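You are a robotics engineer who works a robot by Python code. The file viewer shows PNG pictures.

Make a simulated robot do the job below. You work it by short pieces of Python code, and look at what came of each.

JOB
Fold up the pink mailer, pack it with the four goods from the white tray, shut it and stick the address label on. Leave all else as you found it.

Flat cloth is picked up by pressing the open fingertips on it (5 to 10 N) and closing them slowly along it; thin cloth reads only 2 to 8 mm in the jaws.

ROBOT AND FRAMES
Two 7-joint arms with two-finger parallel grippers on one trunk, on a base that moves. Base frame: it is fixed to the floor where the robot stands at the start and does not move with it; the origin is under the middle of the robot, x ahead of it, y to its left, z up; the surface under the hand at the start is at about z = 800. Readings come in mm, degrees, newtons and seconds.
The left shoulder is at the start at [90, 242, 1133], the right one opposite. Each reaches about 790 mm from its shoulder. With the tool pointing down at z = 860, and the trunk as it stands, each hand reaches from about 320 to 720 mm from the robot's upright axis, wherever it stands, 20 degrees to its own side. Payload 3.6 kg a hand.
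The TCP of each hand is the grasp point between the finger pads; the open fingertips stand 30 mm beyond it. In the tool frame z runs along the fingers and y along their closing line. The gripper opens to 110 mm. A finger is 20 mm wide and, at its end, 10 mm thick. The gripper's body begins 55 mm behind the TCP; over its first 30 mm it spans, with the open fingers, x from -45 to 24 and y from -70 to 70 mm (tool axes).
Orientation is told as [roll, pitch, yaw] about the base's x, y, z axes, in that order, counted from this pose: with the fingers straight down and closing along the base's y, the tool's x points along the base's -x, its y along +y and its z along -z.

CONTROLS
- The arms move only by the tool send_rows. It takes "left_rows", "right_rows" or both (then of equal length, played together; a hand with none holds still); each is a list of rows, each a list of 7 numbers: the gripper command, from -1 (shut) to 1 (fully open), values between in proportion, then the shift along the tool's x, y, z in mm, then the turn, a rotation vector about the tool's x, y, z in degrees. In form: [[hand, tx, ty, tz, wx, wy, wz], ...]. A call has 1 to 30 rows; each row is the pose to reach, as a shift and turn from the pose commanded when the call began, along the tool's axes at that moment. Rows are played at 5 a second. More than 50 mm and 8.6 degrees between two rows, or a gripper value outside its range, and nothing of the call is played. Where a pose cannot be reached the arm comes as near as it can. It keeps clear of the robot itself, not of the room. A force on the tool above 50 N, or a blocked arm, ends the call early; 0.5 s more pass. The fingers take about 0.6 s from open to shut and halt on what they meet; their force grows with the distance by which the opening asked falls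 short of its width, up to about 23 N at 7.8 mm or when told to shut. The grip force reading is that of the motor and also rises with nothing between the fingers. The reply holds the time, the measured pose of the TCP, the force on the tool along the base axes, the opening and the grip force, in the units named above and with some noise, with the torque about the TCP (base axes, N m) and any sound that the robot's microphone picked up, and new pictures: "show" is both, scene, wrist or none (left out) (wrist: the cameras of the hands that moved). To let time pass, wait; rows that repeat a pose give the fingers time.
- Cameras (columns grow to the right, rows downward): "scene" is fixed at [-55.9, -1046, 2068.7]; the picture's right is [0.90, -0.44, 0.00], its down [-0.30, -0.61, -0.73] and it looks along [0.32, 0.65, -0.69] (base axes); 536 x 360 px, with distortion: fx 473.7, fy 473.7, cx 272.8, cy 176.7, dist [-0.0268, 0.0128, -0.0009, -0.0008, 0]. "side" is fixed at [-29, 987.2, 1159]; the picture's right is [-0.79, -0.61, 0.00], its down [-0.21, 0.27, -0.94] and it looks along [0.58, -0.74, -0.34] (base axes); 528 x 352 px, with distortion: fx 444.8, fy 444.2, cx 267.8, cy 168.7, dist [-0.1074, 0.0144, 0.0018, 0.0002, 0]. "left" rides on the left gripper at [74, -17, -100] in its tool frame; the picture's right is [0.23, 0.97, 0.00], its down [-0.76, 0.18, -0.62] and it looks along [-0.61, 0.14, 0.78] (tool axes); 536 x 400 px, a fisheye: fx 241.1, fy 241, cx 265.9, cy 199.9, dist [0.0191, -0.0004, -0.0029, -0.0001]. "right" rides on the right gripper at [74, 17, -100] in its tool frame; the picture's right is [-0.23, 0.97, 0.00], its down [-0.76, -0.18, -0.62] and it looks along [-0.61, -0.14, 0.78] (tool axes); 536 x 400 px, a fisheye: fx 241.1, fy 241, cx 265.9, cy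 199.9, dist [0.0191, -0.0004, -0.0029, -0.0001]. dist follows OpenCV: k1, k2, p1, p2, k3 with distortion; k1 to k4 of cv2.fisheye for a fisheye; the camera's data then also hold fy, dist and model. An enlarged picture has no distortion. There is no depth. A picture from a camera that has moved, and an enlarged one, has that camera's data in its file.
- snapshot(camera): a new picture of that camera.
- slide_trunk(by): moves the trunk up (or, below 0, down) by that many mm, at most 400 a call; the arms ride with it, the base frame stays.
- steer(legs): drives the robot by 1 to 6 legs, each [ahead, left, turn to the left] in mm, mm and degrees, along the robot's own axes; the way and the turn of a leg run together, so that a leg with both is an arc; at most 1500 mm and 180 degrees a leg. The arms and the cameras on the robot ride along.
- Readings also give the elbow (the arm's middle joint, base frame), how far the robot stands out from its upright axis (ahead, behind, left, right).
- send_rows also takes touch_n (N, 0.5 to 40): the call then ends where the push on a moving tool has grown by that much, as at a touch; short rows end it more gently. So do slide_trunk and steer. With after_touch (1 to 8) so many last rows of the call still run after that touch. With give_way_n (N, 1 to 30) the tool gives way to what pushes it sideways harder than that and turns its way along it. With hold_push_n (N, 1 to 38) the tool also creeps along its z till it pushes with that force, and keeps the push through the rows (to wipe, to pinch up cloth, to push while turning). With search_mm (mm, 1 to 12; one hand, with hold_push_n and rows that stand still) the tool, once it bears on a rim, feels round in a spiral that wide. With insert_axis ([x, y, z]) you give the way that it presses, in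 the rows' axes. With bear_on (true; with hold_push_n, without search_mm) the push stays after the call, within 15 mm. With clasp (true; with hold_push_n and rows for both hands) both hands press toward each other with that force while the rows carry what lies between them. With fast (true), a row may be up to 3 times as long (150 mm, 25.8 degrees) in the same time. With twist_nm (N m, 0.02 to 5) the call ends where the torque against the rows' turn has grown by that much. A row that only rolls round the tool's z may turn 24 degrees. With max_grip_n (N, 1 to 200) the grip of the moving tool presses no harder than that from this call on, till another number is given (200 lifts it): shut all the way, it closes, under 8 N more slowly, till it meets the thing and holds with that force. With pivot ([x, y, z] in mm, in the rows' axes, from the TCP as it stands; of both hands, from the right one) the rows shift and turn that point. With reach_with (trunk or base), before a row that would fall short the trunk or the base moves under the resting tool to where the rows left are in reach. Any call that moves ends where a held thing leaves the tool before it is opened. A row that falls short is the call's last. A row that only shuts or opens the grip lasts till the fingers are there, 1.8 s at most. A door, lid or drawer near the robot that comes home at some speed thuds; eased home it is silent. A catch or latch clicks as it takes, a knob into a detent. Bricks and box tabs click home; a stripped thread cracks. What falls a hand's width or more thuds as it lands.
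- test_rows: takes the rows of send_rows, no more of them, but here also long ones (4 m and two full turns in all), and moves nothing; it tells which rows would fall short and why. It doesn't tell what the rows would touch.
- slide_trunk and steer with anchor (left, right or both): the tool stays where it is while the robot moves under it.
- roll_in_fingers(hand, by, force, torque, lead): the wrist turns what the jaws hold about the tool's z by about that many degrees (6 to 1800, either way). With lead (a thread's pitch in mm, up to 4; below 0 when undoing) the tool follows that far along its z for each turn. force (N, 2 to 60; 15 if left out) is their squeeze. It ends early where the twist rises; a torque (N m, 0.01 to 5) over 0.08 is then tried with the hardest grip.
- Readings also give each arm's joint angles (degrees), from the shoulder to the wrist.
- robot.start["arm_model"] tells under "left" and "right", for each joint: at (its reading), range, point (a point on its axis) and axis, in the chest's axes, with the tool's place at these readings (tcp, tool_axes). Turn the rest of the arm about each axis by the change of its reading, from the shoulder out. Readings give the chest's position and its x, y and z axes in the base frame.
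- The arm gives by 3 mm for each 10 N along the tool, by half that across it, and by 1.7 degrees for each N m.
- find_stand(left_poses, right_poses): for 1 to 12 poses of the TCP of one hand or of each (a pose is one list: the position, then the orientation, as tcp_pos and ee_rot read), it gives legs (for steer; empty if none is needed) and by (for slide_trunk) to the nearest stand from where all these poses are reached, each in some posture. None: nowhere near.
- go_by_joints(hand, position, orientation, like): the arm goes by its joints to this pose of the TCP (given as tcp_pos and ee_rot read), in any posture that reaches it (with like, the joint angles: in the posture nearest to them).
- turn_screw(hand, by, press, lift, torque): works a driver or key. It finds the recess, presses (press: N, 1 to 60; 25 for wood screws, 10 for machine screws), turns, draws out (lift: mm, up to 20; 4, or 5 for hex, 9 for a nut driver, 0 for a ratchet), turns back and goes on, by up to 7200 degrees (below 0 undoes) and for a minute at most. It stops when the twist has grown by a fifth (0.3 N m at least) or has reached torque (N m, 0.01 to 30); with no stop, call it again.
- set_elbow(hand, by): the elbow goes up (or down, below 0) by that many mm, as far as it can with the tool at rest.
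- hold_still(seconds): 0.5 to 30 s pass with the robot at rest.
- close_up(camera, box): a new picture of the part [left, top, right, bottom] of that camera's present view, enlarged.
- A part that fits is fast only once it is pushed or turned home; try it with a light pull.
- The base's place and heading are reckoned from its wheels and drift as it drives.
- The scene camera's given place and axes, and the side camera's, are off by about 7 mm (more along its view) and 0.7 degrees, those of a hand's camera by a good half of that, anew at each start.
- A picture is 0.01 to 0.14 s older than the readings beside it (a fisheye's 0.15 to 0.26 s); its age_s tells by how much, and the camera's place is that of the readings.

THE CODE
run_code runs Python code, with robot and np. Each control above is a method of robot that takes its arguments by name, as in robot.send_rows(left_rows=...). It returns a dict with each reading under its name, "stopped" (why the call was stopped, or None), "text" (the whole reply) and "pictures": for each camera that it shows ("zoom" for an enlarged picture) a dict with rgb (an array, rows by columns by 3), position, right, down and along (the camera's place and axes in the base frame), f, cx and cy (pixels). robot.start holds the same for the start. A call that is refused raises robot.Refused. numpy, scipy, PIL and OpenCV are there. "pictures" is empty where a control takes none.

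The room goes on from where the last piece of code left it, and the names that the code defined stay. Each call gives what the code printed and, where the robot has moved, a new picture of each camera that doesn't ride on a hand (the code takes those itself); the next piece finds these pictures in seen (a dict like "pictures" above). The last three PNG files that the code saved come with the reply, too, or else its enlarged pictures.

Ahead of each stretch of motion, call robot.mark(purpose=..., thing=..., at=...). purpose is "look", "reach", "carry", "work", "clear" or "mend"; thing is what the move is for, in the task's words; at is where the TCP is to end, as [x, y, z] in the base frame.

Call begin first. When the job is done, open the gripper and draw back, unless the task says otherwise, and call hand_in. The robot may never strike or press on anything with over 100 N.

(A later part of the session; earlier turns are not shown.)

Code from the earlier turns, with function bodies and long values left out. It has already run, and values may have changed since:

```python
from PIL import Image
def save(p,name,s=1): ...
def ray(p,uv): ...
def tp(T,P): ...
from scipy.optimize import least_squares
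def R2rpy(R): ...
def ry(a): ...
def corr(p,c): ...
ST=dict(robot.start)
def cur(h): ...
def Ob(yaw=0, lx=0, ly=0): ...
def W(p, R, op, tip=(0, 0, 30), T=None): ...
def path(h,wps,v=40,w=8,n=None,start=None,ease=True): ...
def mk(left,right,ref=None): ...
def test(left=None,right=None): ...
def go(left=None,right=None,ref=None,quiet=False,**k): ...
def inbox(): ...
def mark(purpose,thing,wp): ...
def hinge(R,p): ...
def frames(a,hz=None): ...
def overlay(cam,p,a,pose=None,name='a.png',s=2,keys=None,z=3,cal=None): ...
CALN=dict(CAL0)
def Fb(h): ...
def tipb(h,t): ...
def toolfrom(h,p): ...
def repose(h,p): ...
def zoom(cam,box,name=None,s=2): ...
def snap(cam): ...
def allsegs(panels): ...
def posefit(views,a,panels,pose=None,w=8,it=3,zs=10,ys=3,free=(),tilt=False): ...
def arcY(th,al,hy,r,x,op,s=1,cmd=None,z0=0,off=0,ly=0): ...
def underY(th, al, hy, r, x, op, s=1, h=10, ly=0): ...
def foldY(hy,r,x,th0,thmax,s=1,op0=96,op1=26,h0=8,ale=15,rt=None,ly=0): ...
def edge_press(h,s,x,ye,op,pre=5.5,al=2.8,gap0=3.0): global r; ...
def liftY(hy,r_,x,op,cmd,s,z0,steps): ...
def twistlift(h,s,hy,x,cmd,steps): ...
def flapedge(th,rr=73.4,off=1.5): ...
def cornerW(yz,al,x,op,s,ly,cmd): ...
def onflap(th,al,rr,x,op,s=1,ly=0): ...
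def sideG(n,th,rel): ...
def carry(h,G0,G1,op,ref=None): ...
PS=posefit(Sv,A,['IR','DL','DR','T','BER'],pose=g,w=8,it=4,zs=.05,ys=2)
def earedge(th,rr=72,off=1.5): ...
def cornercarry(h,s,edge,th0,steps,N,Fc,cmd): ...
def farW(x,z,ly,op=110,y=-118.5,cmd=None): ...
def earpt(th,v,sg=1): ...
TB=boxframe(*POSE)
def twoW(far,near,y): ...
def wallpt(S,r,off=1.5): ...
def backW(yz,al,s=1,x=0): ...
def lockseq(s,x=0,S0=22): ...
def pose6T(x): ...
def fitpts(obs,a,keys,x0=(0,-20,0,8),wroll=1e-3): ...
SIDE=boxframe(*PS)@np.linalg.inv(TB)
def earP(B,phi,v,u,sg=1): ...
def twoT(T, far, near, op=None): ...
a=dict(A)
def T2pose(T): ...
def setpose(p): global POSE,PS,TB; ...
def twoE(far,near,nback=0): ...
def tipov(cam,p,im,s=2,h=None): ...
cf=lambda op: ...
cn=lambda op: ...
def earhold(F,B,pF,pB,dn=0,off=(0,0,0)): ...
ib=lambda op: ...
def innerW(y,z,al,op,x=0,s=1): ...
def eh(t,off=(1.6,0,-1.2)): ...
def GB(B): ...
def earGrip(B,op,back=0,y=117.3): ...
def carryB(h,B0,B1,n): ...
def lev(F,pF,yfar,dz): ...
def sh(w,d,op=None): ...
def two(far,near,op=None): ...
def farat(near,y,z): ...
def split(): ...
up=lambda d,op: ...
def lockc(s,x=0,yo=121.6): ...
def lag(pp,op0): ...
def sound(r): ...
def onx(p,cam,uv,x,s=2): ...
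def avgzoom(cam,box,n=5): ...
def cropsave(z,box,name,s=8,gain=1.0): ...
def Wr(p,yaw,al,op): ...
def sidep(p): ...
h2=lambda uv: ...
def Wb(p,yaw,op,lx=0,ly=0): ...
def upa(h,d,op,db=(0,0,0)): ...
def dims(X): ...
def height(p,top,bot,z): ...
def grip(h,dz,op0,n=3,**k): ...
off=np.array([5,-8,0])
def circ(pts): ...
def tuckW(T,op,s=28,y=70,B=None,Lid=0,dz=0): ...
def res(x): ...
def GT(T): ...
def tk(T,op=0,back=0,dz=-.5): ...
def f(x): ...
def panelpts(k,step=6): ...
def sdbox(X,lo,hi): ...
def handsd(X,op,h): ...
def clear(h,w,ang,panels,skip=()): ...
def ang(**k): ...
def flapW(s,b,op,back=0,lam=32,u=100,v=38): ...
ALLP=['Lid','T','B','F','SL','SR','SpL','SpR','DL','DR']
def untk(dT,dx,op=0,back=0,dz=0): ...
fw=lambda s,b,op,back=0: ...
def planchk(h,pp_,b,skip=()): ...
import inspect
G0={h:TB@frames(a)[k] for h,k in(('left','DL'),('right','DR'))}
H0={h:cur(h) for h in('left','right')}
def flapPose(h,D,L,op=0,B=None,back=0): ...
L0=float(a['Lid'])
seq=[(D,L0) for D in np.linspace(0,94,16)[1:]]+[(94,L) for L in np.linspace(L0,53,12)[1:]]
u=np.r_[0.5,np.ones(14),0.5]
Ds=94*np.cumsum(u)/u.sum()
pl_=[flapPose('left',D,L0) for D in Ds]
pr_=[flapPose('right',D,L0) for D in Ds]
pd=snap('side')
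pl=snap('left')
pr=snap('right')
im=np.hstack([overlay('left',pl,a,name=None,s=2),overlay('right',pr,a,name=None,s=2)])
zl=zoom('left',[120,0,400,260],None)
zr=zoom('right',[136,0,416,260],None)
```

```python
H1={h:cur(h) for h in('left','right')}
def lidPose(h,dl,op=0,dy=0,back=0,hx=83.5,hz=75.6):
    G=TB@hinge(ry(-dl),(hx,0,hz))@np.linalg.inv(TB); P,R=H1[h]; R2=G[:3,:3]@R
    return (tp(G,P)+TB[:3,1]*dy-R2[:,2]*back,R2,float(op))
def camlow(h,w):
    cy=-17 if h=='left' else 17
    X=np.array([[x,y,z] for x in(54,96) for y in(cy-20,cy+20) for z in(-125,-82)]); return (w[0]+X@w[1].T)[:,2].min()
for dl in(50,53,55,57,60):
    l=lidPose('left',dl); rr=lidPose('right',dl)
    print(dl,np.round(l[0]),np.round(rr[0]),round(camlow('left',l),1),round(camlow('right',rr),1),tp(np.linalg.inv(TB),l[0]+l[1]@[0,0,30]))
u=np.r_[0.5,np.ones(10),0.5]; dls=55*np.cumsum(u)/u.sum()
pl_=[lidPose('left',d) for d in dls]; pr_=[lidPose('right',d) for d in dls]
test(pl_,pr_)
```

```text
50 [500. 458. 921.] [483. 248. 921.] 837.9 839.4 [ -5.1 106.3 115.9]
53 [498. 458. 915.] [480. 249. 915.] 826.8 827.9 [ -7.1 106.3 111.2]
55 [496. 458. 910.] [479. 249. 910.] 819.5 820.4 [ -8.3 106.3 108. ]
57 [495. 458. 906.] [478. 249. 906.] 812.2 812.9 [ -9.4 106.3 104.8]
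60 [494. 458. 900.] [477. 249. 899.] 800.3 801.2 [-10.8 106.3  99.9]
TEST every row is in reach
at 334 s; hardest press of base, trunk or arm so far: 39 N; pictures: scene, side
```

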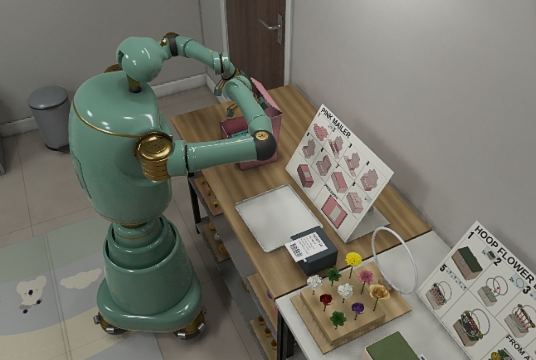

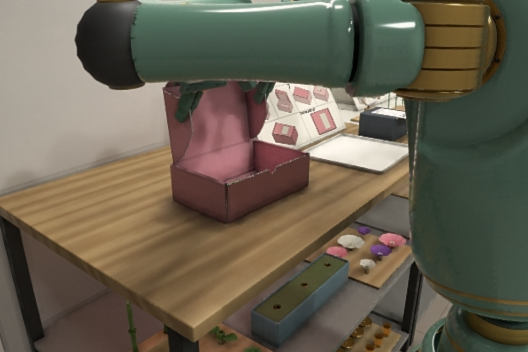

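```python
mark('work','lid of the pink mailer',pl_[-1])
r=go(pl_,pr_)
print(Fb('left'),Fb('right'),ST['left_elbow'] if 'left_elbow' in ST else [k for k in ST])
a['Lid']=51.5; a['DL']=a['DR']=92
pd=snap('side')
overlay('side',pd,a,pose=PS,name='b.png',s=2)
pl=snap('left'); pr=snap('right')
im=np.hstack([pl['rgb'],pr['rgb']]); Image.fromarray(im).resize((1608,600)).save('c.png')
z=zoom('scene',[180,60,310,190],None); overlay('scene',z,a,name='a.png',s=2)
```

```text
l [494.6 459.9 910.6] [-49.  -84.7  48.3] F [0.1 3.1 0.4] T [-0.01, -0.19, 0.22] op 2.1 22.8 q [  69   46 -106  133   -3 -115  143]
r [478.  249.9 912. ] [ 35.9 -84.2 -41.9] F [-0.5 -2.3  2. ] T [-0.01, 0.27, -0.12] op 2.3 23.2 q [  70   16 -106  121   34 -156  166]
clock: 336.6 |left joints allow a turn about the tool's z of: [360.0, -140.0] |right joints allow a turn about the tool's z of: [90.0, -360.0] |hardest press of base, trunk or arm so far: 39 N |stops so far: 1, the hardest at 52 N
  tips in box: ('l', array([-10.2, 107.7, 108.1])) ('r', array([ -14.8, -105.6,  108.8]))
[-0.1  3.1  0.4] [-0.4 -2.3  2. ] [288.9, 742.0, 1000.3]
at 337 s; hardest press of base, trunk or arm so far: 39 N; pictures: scene, side, b.png, c.png, a.png
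```

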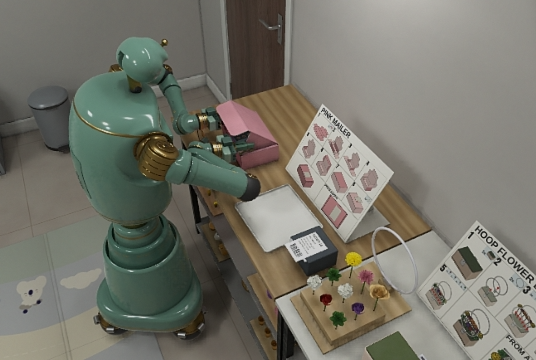

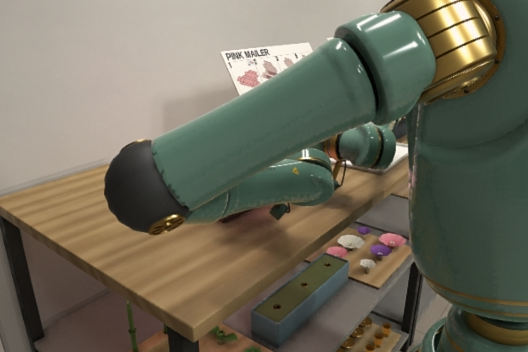

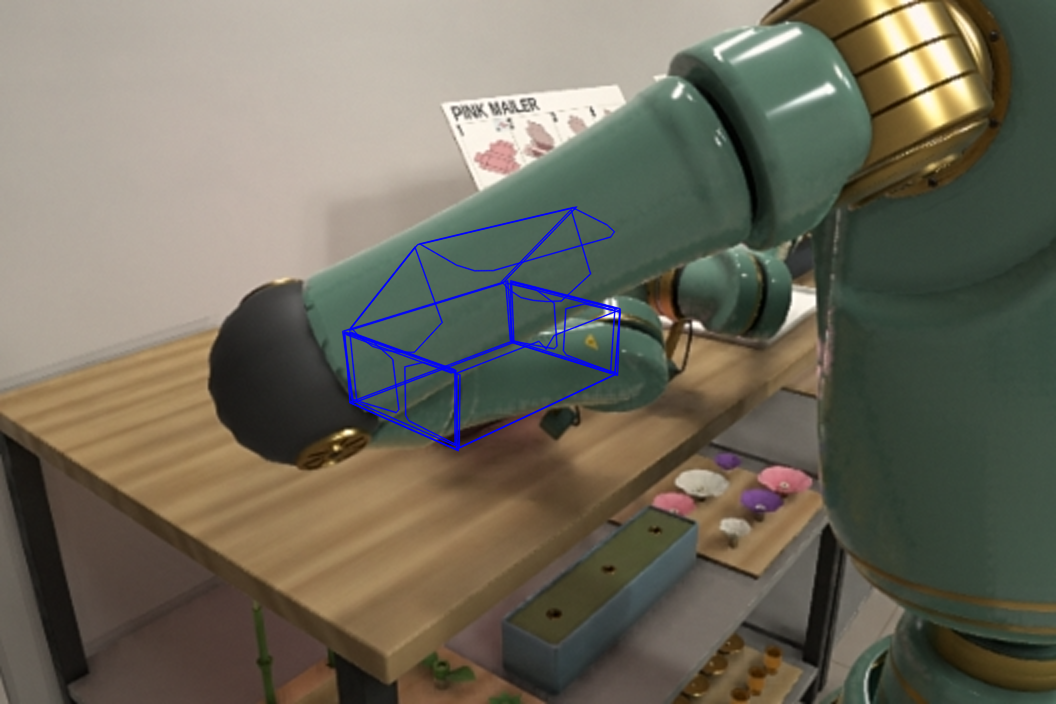

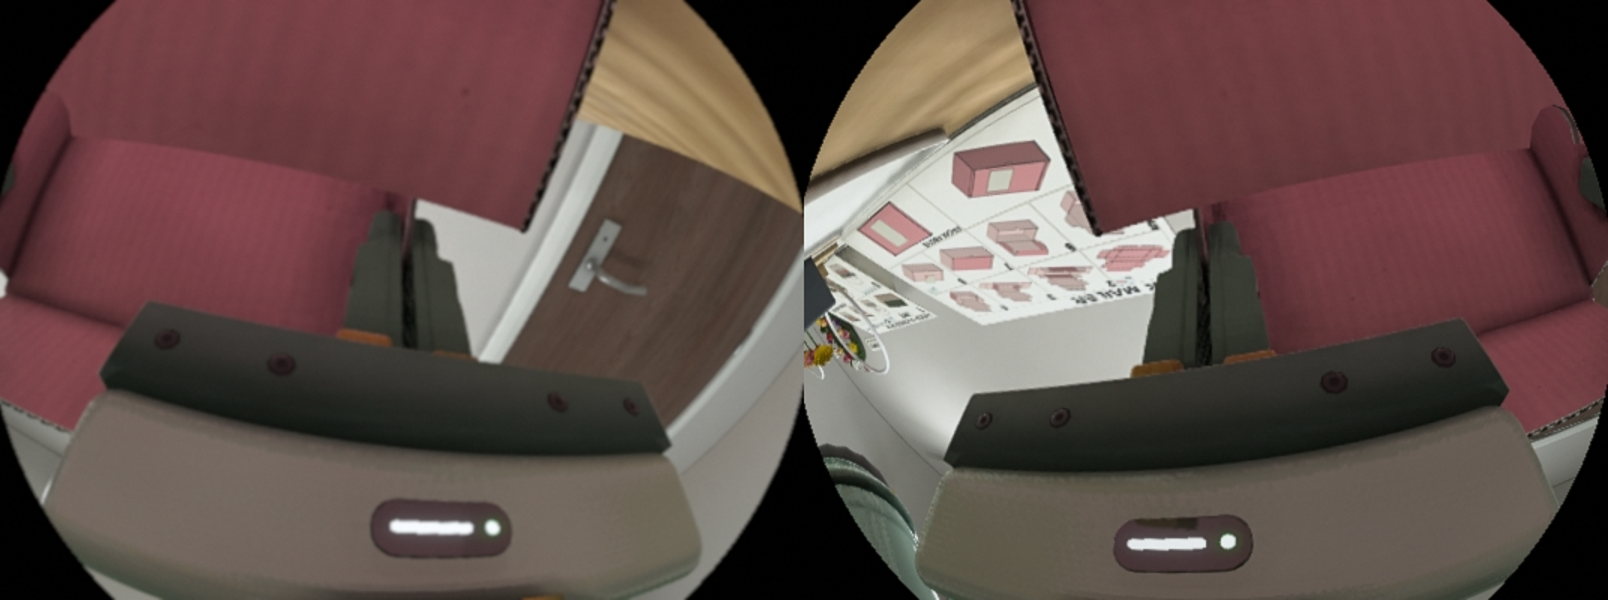

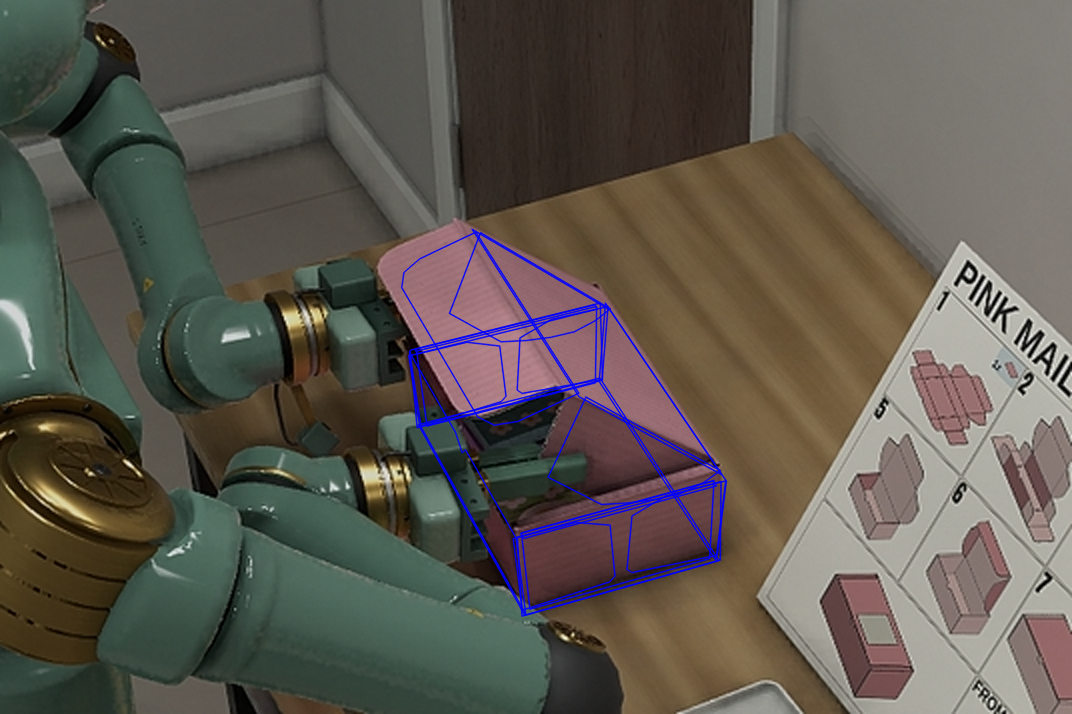

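```python
print(off, CALN)
def sc(p):
    q=dict(p); q['position']=np.array(p['position'],float)+off; return q
z=zoom('scene',[205,92,295,182],None); zs=sc(z)
overlay('scene',zs,a,name='a.png',s=2,z=1.5)
save(z,'b.png',2)
im=np.hstack([overlay('left',pl,a,name=None,s=2,z=0,keys=['F','SL','Lid','T','DR']),overlay('right',pr,a,name=None,s=2,z=0,keys=['F','SR','Lid','T','DL'])]); Image.fromarray(im).resize((1608,600)).save('c.png')
```

```text
[ 5 -8  0] {'side': array([ 0. , -0.2,  0. ,  1.1, -2.1, -2.2]), 'scene': array([0., 0., 0., 0., 0., 0.]), 'left': array([ 0.1, -0.1,  0.2, -0.4,  3.9,  2.3]), 'right': array([-0.1,  0.1, -0.1, -2.3,  0.9,  0.5])}
at 337 s; hardest press of base, trunk or arm so far: 39 N; pictures: a.png, b.png, c.png
```

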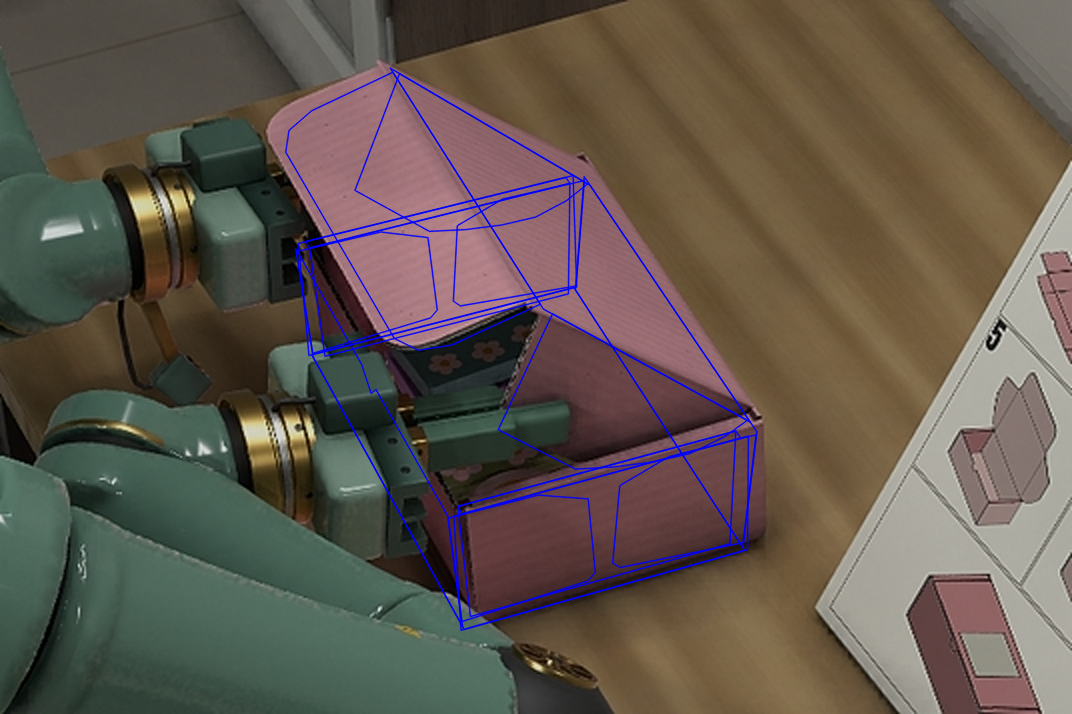

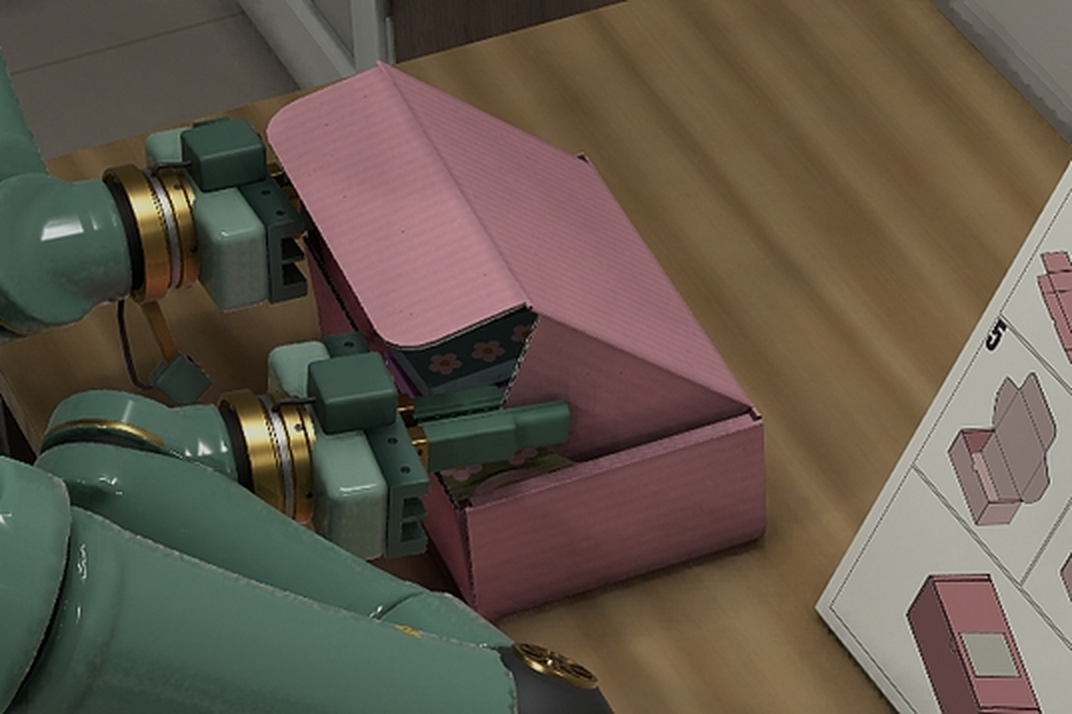

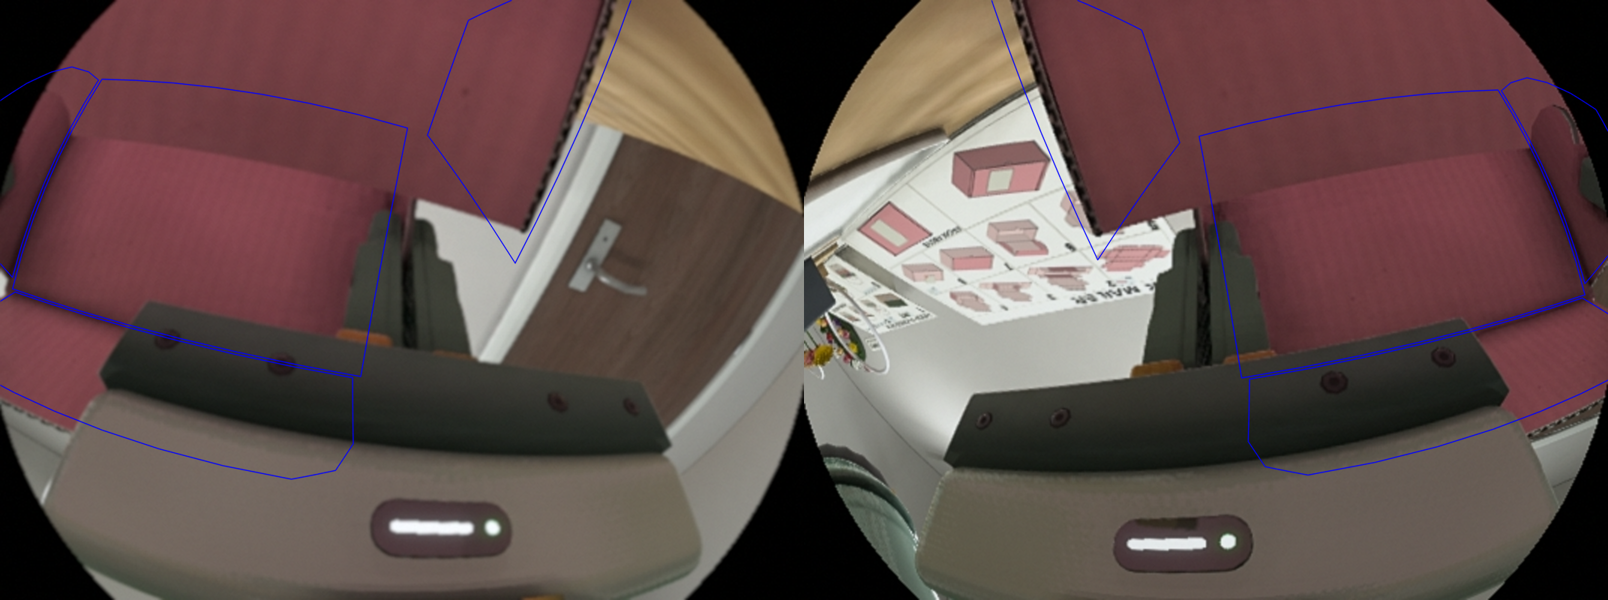

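```python
obs=[('scene',zs,2,'SR',(77.6,-195.5,0),(763,417)),('scene',zs,2,'SR',(77.6,-119,0),(765,535)),('scene',zs,2,'SR',(-77.6,-195.5,0),(466,510)),('scene',zs,2,'SR',(-77.6,-119,0),(480,614)),
('scene',zs,2,'Lid',(299,-108.5,0),(536,307)),('scene',zs,2,'Lid',(299,108.5,0),(382,62)),('scene',zs,2,'Lid',(150.5,-108.5,0),(750,408)),('scene',zs,2,'SL',(77.6,195.5,0),(585,154)),
('scene',zs,2,'T',(367,82,0),(268,133)),('scene',zs,2,'T',(367,-82,0),(377,333)),
('left',pl,1.5,'F',(-150,116.8,0),(520,230)),('right',pr,1.5,'F',(-150,-116.8,0),(300,233)),('left',pl,1.5,'Lid',(299,-106,3),(13,291)),('right',pr,1.5,'Lid',(299,106,3),(781,297))]
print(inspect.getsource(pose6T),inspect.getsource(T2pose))
x=fitpts(obs,a,['B','Lid','T','F'],x0=(0,0,0,0),wroll=10)
print(T2pose(pose6T(x)))
```

```text
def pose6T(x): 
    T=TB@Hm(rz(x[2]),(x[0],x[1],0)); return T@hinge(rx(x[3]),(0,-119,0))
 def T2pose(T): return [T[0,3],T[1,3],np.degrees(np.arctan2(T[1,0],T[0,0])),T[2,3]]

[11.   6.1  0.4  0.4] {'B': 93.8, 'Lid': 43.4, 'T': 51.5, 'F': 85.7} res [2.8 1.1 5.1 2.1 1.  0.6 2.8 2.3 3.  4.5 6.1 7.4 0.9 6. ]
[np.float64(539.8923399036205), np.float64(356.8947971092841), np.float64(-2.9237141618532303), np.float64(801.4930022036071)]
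at 337 s; hardest press of base, trunk or arm so far: 39 N; pictures: none, as the robot has not moved
```

```python
def fit2(obs,a,keys,x0=(0,0,0),wo=0.15,pri=None):
    def f(x):
        b=dict(a); b.update(zip(keys,x[6:])); M=frames(b); T=pose6T(np.r_[x[:3],0]); out=[]
        for cam,p,s,k,pt,uv in obs:
            X=tp(T@M[k],pt)
            if cam=='side': X=tp(SIDE,X)
            if cam=='scene': X=X-x[3:6]
            o,d=ray(corr(p,CALN[cam]),(np.array(uv)+.5)/s-.5); e=X-o; out.append(e-d*(e@d))
        return np.r_[np.concatenate(out),(x[6:]-[a[k] for k in keys])/10,x[3:6]*wo,x[:3]/30]
    q=least_squares(f,np.r_[x0,0,0,0,[a[k] for k in keys]],loss='soft_l1'); print(np.round(q.x[:6],1),dict(zip(keys,np.round(q.x[6:],1).tolist())),'res',np.round(np.linalg.norm(q.fun[:3*len(obs)].reshape(-1,3),axis=1),1))
    return np.array(T2pose(pose6T(np.r_[q.x[:3],0]))),dict(zip(keys,q.x[6:].tolist())),q.x[3:6]
zl=zoom('left',[270,0,430,200],'a.png',2); zr=zoom('right',[106,0,266,200],'b.png',2)
p_,d_,o_=fit2(obs,ang(B=90,Lid=47,T=52),['B','Lid','T','F']); print(p_)
```

```text
[12.9  1.   0.3  4.1  0.1 -6.2] {'B': 93.2, 'Lid': 44.4, 'T': 52.2, 'F': 79.9} res [1.7 0.4 5.6 1.6 2.4 1.  1.4 1.6 2.9 4.4 5.2 3.1 3.8 4.1]
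[541.5 351.7  -3.  800.7]
at 337 s; hardest press of base, trunk or arm so far: 39 N; pictures: a.png, b.png
```

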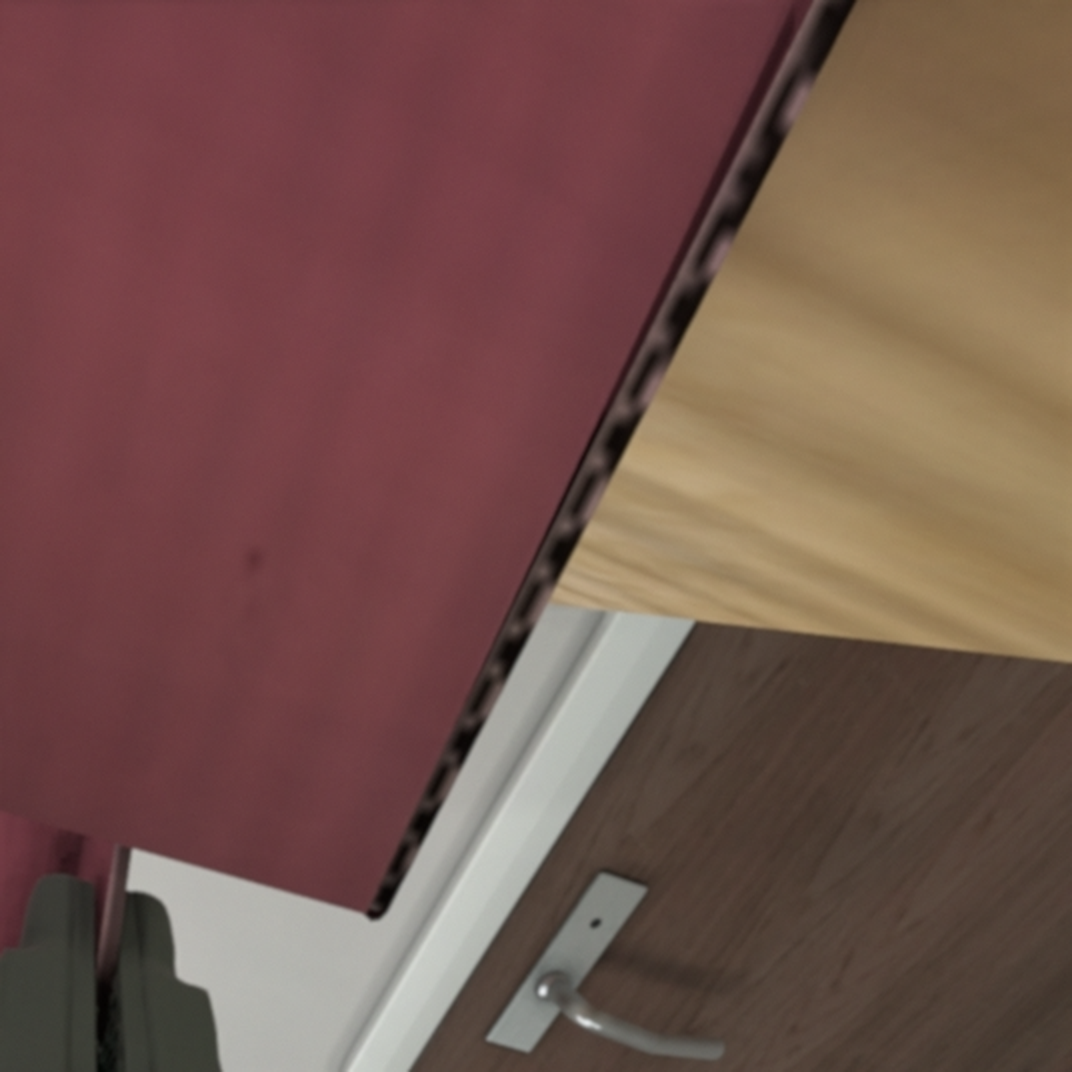

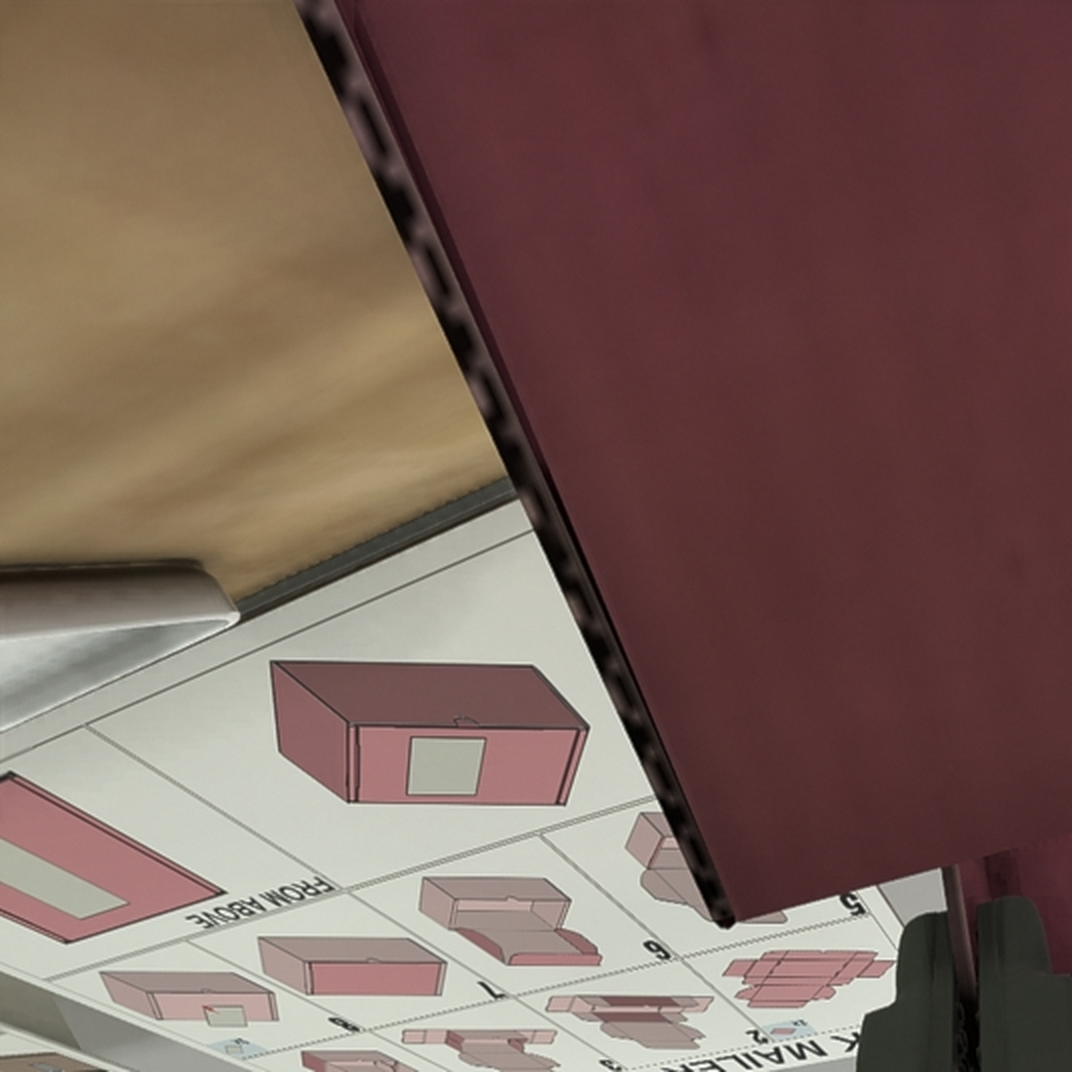

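```python
obs2=obs[:10]+[('left',zl,2,'SL',(-77.6,195,1.5),(376,916)),('right',zr,2,'SR',(-77.6,-195,1.5),(724,926))]+obs[12:]
p_,d_,o_=fit2(obs2,ang(B=90,Lid=47,T=52,F=89),['B','Lid','T']); print(p_)
setpose(p_); a.update(d_); a['F']=89; a['DL']=a['DR']=90
overlay('left',zl,a,name='a.png',s=1,z=1.5,keys=['F','SL','SpL','DL']); overlay('right',zr,a,name='b.png',s=1,z=1.5,keys=['F','SR','SpR','DR'])
inbox()
def tuckpt(b,s,y=0,out=1.4): return tp(frames(b)['T'],(299+s,y,1.5-out))
def strW(b,lam,op,s=36,y=0,gap=0,yaw=90):
    # front finger's tip touches the tuck's outer face at s
    R=Ob(yaw,0,-lam); G=frames(b)['T']; m=-G[:3,2]
    sg=1 if R[0,1]<0 else -1   # the finger nearer the robot
    cands=[np.array([0,sg*(op/2+t),30.]) for t in(0,10)]
    pen=[(R@c)@m for c in cands]; c0=cands[0]
    p=tuckpt(b,s,y)+m*(gap+pen[0]-min(pen))
    return W(p,R,op,c0)
wT=strW(a,35,50,gap=8)
print(wT[0],R2rpy(wT[1]),clear('right',wT,a,ALLP))
P,R=cur('right')
w0=(P,R,16.); w1=(P-R[:,2]*45,R,20.)
w2=W(tipb('right',(0,0,30))+[-105,0,12],Ob(25,0,-72),40)
w3=W((-125,-60,170),Ob(60,0,-55),50)
w4=strW(a,38,50,gap=28,y=-10)
pp=[w0,w0]+path('right',[w1,w2,w3,w4,wT],start=w0,v=35,w=7.5)
print(len(pp),planchk('right',pp[3:],a)); test(right=pp)
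```

```text
[10.7  0.2  0.3  3.2  0.8 -7.6] {'B': 92.1, 'Lid': 45.7, 'T': 51.9} res [1.5 0.9 5.1 2.1 2.3 0.8 0.5 1.8 2.9 4.6 8.1 5.  4.5 3.8]
[539.3 350.9  -3.  800.7]
  tips in box: ('l', array([-20.4, 107.6, 108.1])) ('r', array([ -26.1, -105.6,  108.8]))
[ 468.2  354.6 1022.9] [-35.  -0.  87.] (8.4, 'T', 'tip+')
19 (15, (8.4, 'T', 'tip+'), [15.1, 28.7, 36.9, 40.4, 44.5, 32.3, 20.8, 13.4, 14.7, 19.2, 20.2, 11.4, 9.8, 19.1, 23.1, 8.4])
TEST right hand would fall short: row 4, 5, 6, 7, 8, 9, 10, 11, 12, 13, 14, 15, 16, 17, 18, 19 (row 4: the arm would meet the robot's body; short by 24.0 mm and 1.0 degrees; another posture of the arm reaches the last pose; with reach_with the robot looks for a place from which the rows are in reach)
at 337 s; hardest press of base, trunk or arm so far: 39 N; pictures: scene, side, a.png, b.png
```

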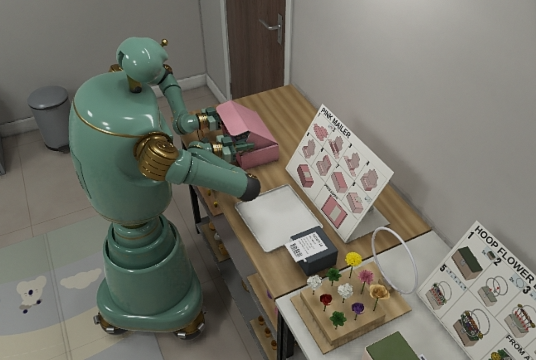

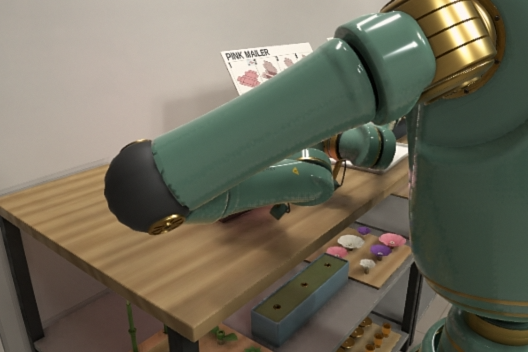

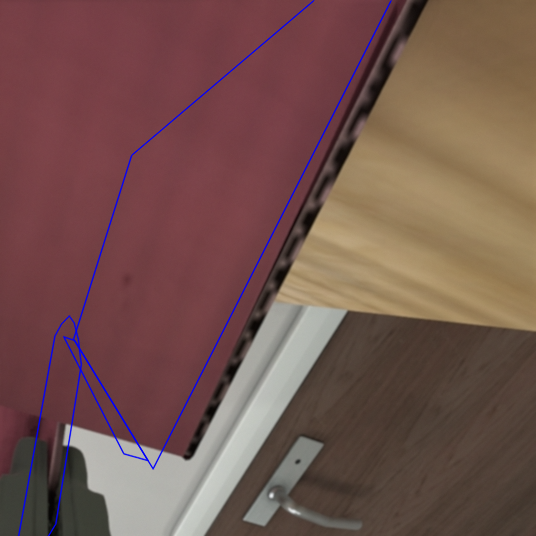

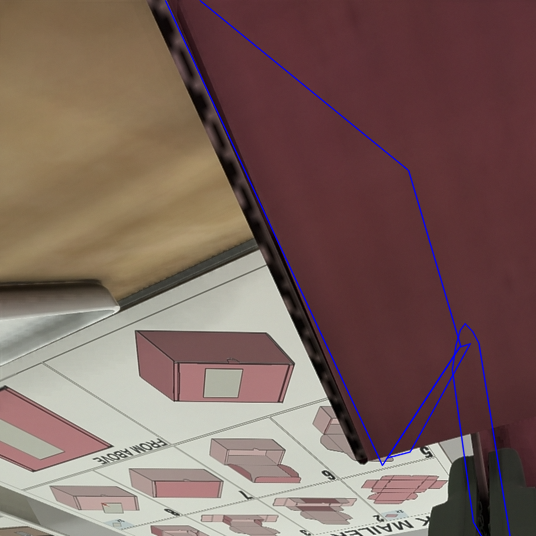

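```python
t0=tipb('right',(0,0,30))
w0=(P,R,20.)
w1=W(t0+[-40,-2,0],Ob(0,9,-78),24)
w2=W((-105,-108,120),Ob(20,15,-60),34)
w3=W((-128,-70,165),Ob(55,12,-45),46)
w4=strW(a,36,50,gap=30,y=-12)
pp=[w0,w0]+path('right',[w1,w2,w3,w4,wT],start=w0,v=32,w=7.5)
print(len(pp),planchk('right',pp[2:],a)); test(right=pp)
for w in pp[2:6]: print(clear('right',w,a,ALLP),clear('right',w,a,['T']),camlow('right',w))
```

```text
19 (8, (2.3, 'T', 'tip-'), [6.4, 8.8, 14.7, 24.1, 33.4, 34.5, 22.6, 10.3, 2.3, 8.7, 12.0, 19.5, 13.0, 14.1, 23.2, 21.6, 8.4])
TEST right hand would fall short: row 5, 6, 7, 8, 9, 10, 11, 12, 13, 14, 15, 16, 17, 18, 19 (row 5: the arm would meet the robot's body; short by 17.0 mm and 7.0 degrees; another posture of the arm reaches the last pose; with reach_with the robot looks for a place from which the rows are in reach)
(6.4, 'DR', 'tip-') (10.6, 'T', 'block') 826.7955664820314
(8.8, 'DR', 'tip-') (31.4, 'T', 'block') 834.7315636386836
(14.7, 'DR', 'tip-') (33.4, 'T', 'fin+') 846.1061374112959
(24.1, 'DR', 'tip-') (32.8, 'T', 'fin+') 858.8846499674845
at 337 s; hardest press of base, trunk or arm so far: 39 N; pictures: scene, side
```

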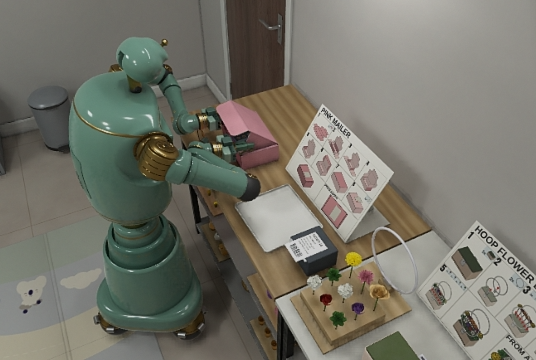

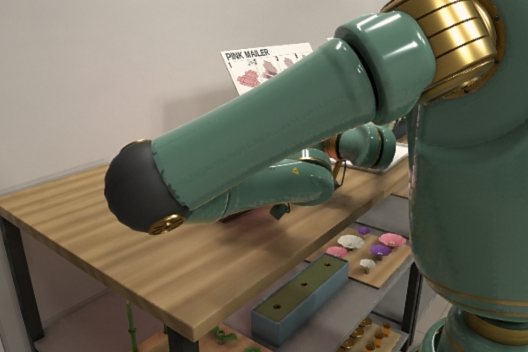

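```python
w1=W(t0+[-37,-3,0],Ob(0,10,-78),24)
w2=W((-66,-150,122),Ob(12,16,-62),30)
w3=W((-68,-145,185),Ob(42,14,-45),42)
w3b=W((-66,-80,212),Ob(70,6,-37),50)
w4=strW(a,35,50,gap=24,y=-12)
pp=[w0,w0]+path('right',[w1,w2,w3,w3b,w4,wT],start=w0,v=32,w=7.5)
print(len(pp),planchk('right',pp[2:],a)); test(right=pp)
```

```text
19 (0, (6.7, 'DR', 'tip-'), [6.7, 9.3, 7.4, 12.3, 22.7, 23.2, 16.1, 12.1, 14.7, 11.6, 10.5, 16.0, 22.5, 22.8, 23.1, 20.7, 8.4])
TEST right hand would fall short: row 7, 8, 9, 10, 11, 12 (row 7: joint 4 at its end (1 is at the shoulder); short by 5.0 mm and 1.0 degrees; another posture of the arm reaches the last pose; with reach_with the robot looks for a place from which the rows are in reach)
at 337 s; hardest press of base, trunk or arm so far: 39 N; pictures: scene, side
```

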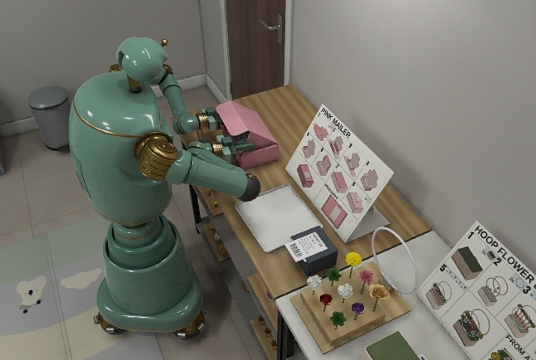

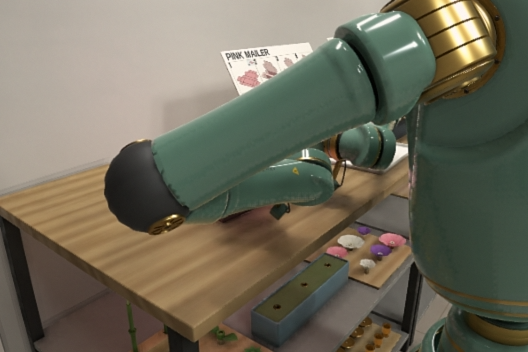

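```python
w1=W(t0+[-37,-3,0],Ob(0,8,-78),24)
w2=W((-62,-146,118),Ob(8,10,-62),28)
w3=W((-48,-152,175),Ob(38,6,-40),40)
w3b=W((-58,-95,212),Ob(66,2,-33),48)
w4=strW(a,34,50,gap=24,y=-14)
pp=[w0,w0]+path('right',[w1,w2,w3,w3b,w4,wT],start=w0,v=32,w=7.5)
print(len(pp),planchk('right',pp[2:],a)); test(right=pp)
# the closing path from there
def lidang(b): return 180-b['B']-b['Lid']
def stateET(e,T,B=91): return ang(B=B,Lid=180-B-e,T=T)
for lam in(35,):
  for e,T in[(42,52),(41,70),(38,90),(33,106),(28,110),(22,108)]:
    b=stateET(e,T); w=strW(b,lam,50); tip=tuckpt(b,68,0,0)
    print(e,T,np.round(w[0]),'tip',np.round(tip),clear('right',w,b,['Lid']),clear('right',w,b,['F']))
```

```text
20 (2, (5.2, 'DR', 'tip+'), [6.7, 9.8, 5.2, 8.7, 15.4, 16.3, 12.5, 10.6, 14.3, 10.2, 6.4, 10.2, 19.6, 23.8, 23.7, 23.8, 19.8, 8.4])
TEST right hand would fall short: row 5 (row 5: the arm would meet the robot's body; short by 15.0 mm and 7.0 degrees; another posture of the arm reaches the last pose; with reach_with the robot looks for a place from which the rows are in reach)
42 52 [ 471.  355. 1014.] tip [-103.    0.  164.] (26.8, 'Lid', 'tip-') (92.1, 'F', 'tip+')
41 70 [473. 354. 998.] tip [-97.   0. 140.] (14.2, 'Lid', 'tip-') (75.5, 'F', 'tip+')
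38 90 [477. 354. 980.] tip [-84.   0. 114.] (10.6, 'Lid', 'tip-') (57.4, 'F', 'tip+')
33 106 [481. 354. 962.] tip [-70.   0.  92.] (9.9, 'Lid', 'tip-') (40.9, 'F', 'tip+')
28 110 [480. 354. 950.] tip [-66.   0.  78.] (8.8, 'Lid', 'tip-') (28.3, 'F', 'tip+')
22 108 [476. 354. 935.] tip [-68.   0.  64.] (6.2, 'Lid', 'tip-') (13.4, 'F', 'tip+')
at 337 s; hardest press of base, trunk or arm so far: 39 N; pictures: scene, side
```

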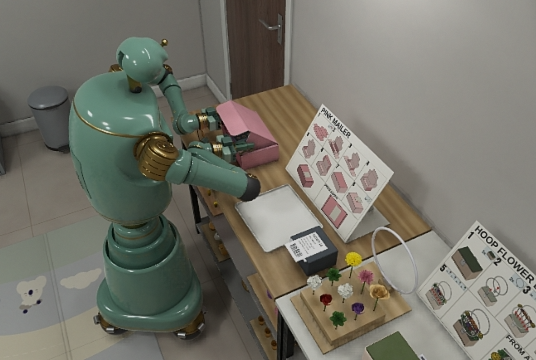

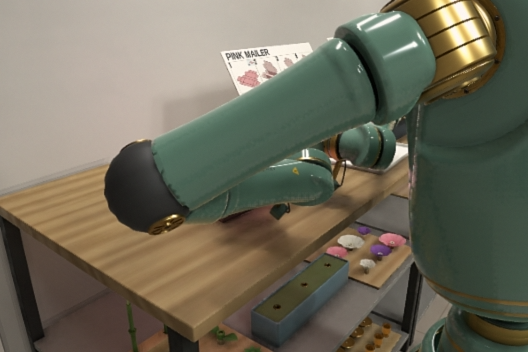

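```python
w1=W(t0+[-38,-3,-1],Ob(0,11,-78),24)
w2=W((-66,-150,118),Ob(10,15,-61),28)
w3=W((-48,-156,175),Ob(38,6,-40),40)
w3b=W((-58,-98,215),Ob(66,2,-33),48)
pp=[w0,w0]+path('right',[w1,w2,w3,w3b,w4,wT],start=w0,v=32,w=7.5)
print(len(pp),planchk('right',pp[2:],a)); test(right=pp)
# left hand as the backstop
wB=W((91,0,45),Ob(0,0,22),90,(10,0,30))
print(wB[0],R2rpy(wB[1]),clear('left',wB,a,ALLP),clear('left',wB,a,['Lid']))
print(robot.find_stand(left_poses=[list(wB[0])+list(R2rpy(wB[1]))])['text'])
```

```text
20 (0, (6.6, 'DR', 'tip-'), [6.6, 9.1, 8.7, 11.0, 20.4, 22.4, 19.3, 15.6, 17.4, 15.6, 8.7, 12.4, 21.4, 26.5, 25.2, 24.6, 20.0, 8.4])
TEST right hand would fall short: row 8 (row 8: joint 4 at its end (1 is at the shoulder); short by 13.0 mm and 6.0 degrees; another posture of the arm reaches the last pose; with reach_with the robot looks for a place from which the rows are in reach)
[650.6 345.2 869.8] [-0. 22. -3.] (15.1, 'B', 'tip-') (25.6, 'Lid', 'fin-')
legs: [[0.0, 0.0, -30.0]]
by: -200.0
at 337 s; hardest press of base, trunk or arm so far: 39 N; pictures: scene, side
```

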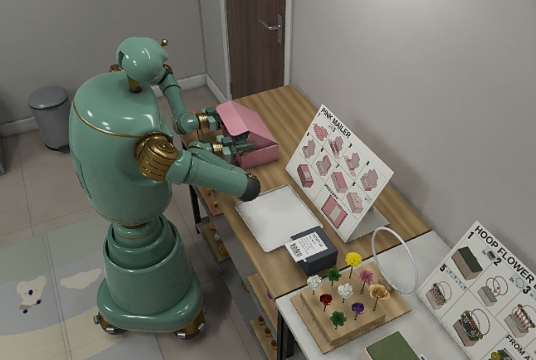

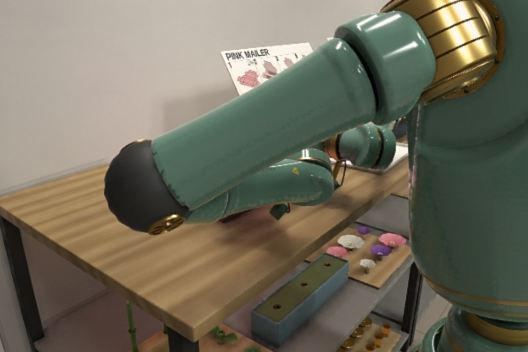

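```python
import itertools
def ok(left=None,right=None):
    t=robot.test_rows(**mk(left,right))['text']; return t.startswith('every row'),t
res=[]
for x2,lx2,ly2,x3,lx3 in itertools.product((-62,-56),(14,11),(-60,-55),(-42,),(5,0)):
    w2=W((x2,-152,116),Ob(10,lx2,ly2),28); w3=W((x3,-154,168),Ob(38,lx3,-38),40)
    q=[w0,w0]+path('right',[w1,w2,w3,w3b,w4,wT],start=w0,v=32,w=7.5)
    o,t=ok(right=q); c=planchk('right',q[2:],a)[1]
    print(x2,lx2,ly2,x3,lx3,len(q),o,c,t[28:90] if not o else '')
    if o: res.append((c[0],q))
for yaw,lx,ly,y,z in[(-90,0,0,0,58),(-90,-10,0,0,58),(-90,-10,5,10,58),(-90,-20,5,15,60),(-90,-10,0,20,58)]:
    w=W((92,y,z),Ob(yaw,lx,ly),0)
    print(yaw,lx,ly,np.round(w[0]),clear('left',w,a,['Lid']),clear('left',w,a,['B']),robot.find_stand(left_poses=[list(w[0])+list(R2rpy(w[1]))])['text'].replace('\n',' '))
```

```text
-62 14 -60 -42 5 20 True (3.4, 'T', 'tip+') 
-62 14 -60 -42 0 21 True (3.2, 'T', 'tip+') 
-62 14 -55 -42 5 21 True (4.4, 'T', 'tip+') 
-62 14 -55 -42 0 21 True (2.6, 'T', 'tip+') 
-62 11 -60 -42 5 20 True (3.4, 'T', 'tip+') 
-62 11 -60 -42 0 21 True (3.3, 'T', 'tip+') 
-62 11 -55 -42 5 21 True (4.5, 'T', 'tip+') 
-62 11 -55 -42 0 21 True (2.8, 'T', 'tip+') 
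-56 14 -60 -42 5 20 True (3.4, 'T', 'tip+') 
-56 14 -60 -42 0 21 True (3.2, 'T', 'tip+') 
-56 14 -55 -42 5 21 True (4.4, 'T', 'tip+') 
-56 14 -55 -42 0 21 True (2.6, 'T', 'tip+') 
-56 11 -60 -42 5 20 True (3.4, 'T', 'tip+') 
-56 11 -60 -42 0 21 True (3.3, 'T', 'tip+') 
-56 11 -55 -42 5 21 True (4.3, 'DR', 'tip+') 
-56 11 -55 -42 0 21 True (2.8, 'T', 'tip+') 
-90 0 0 [631. 346. 889.] (0.6, 'Lid', 'fin-') (0.6, 'B', 'fin-') legs: [[0.0, 0.0, -15.0]] by: -100.0
-90 -10 0 [631. 351. 888.] (-1.4, 'Lid', 'fin-') (-1.4, 'B', 'fin-') legs: [[0.0, 0.0, -15.0]] by: -100.0
-90 -10 5 [635. 361. 888.] (0.4, 'Lid', 'fin-') (0.5, 'B', 'fin-') legs: [[0.0, 0.0, -15.0]] by: -100.0
-90 -20 5 [635. 371. 889.] (-0.2, 'Lid', 'fin-') (-0.2, 'B', 'fin-') legs: [[0.0, 0.0, -15.0]] by: -100.0
-90 -10 0 [632. 371. 888.] (-1.5, 'Lid', 'fin-') (-1.4, 'B', 'fin-') legs: [[0.0, 0.0, -15.0]] by: -100.0
at 337 s; hardest press of base, trunk or arm so far: 39 N; pictures: scene, side
```

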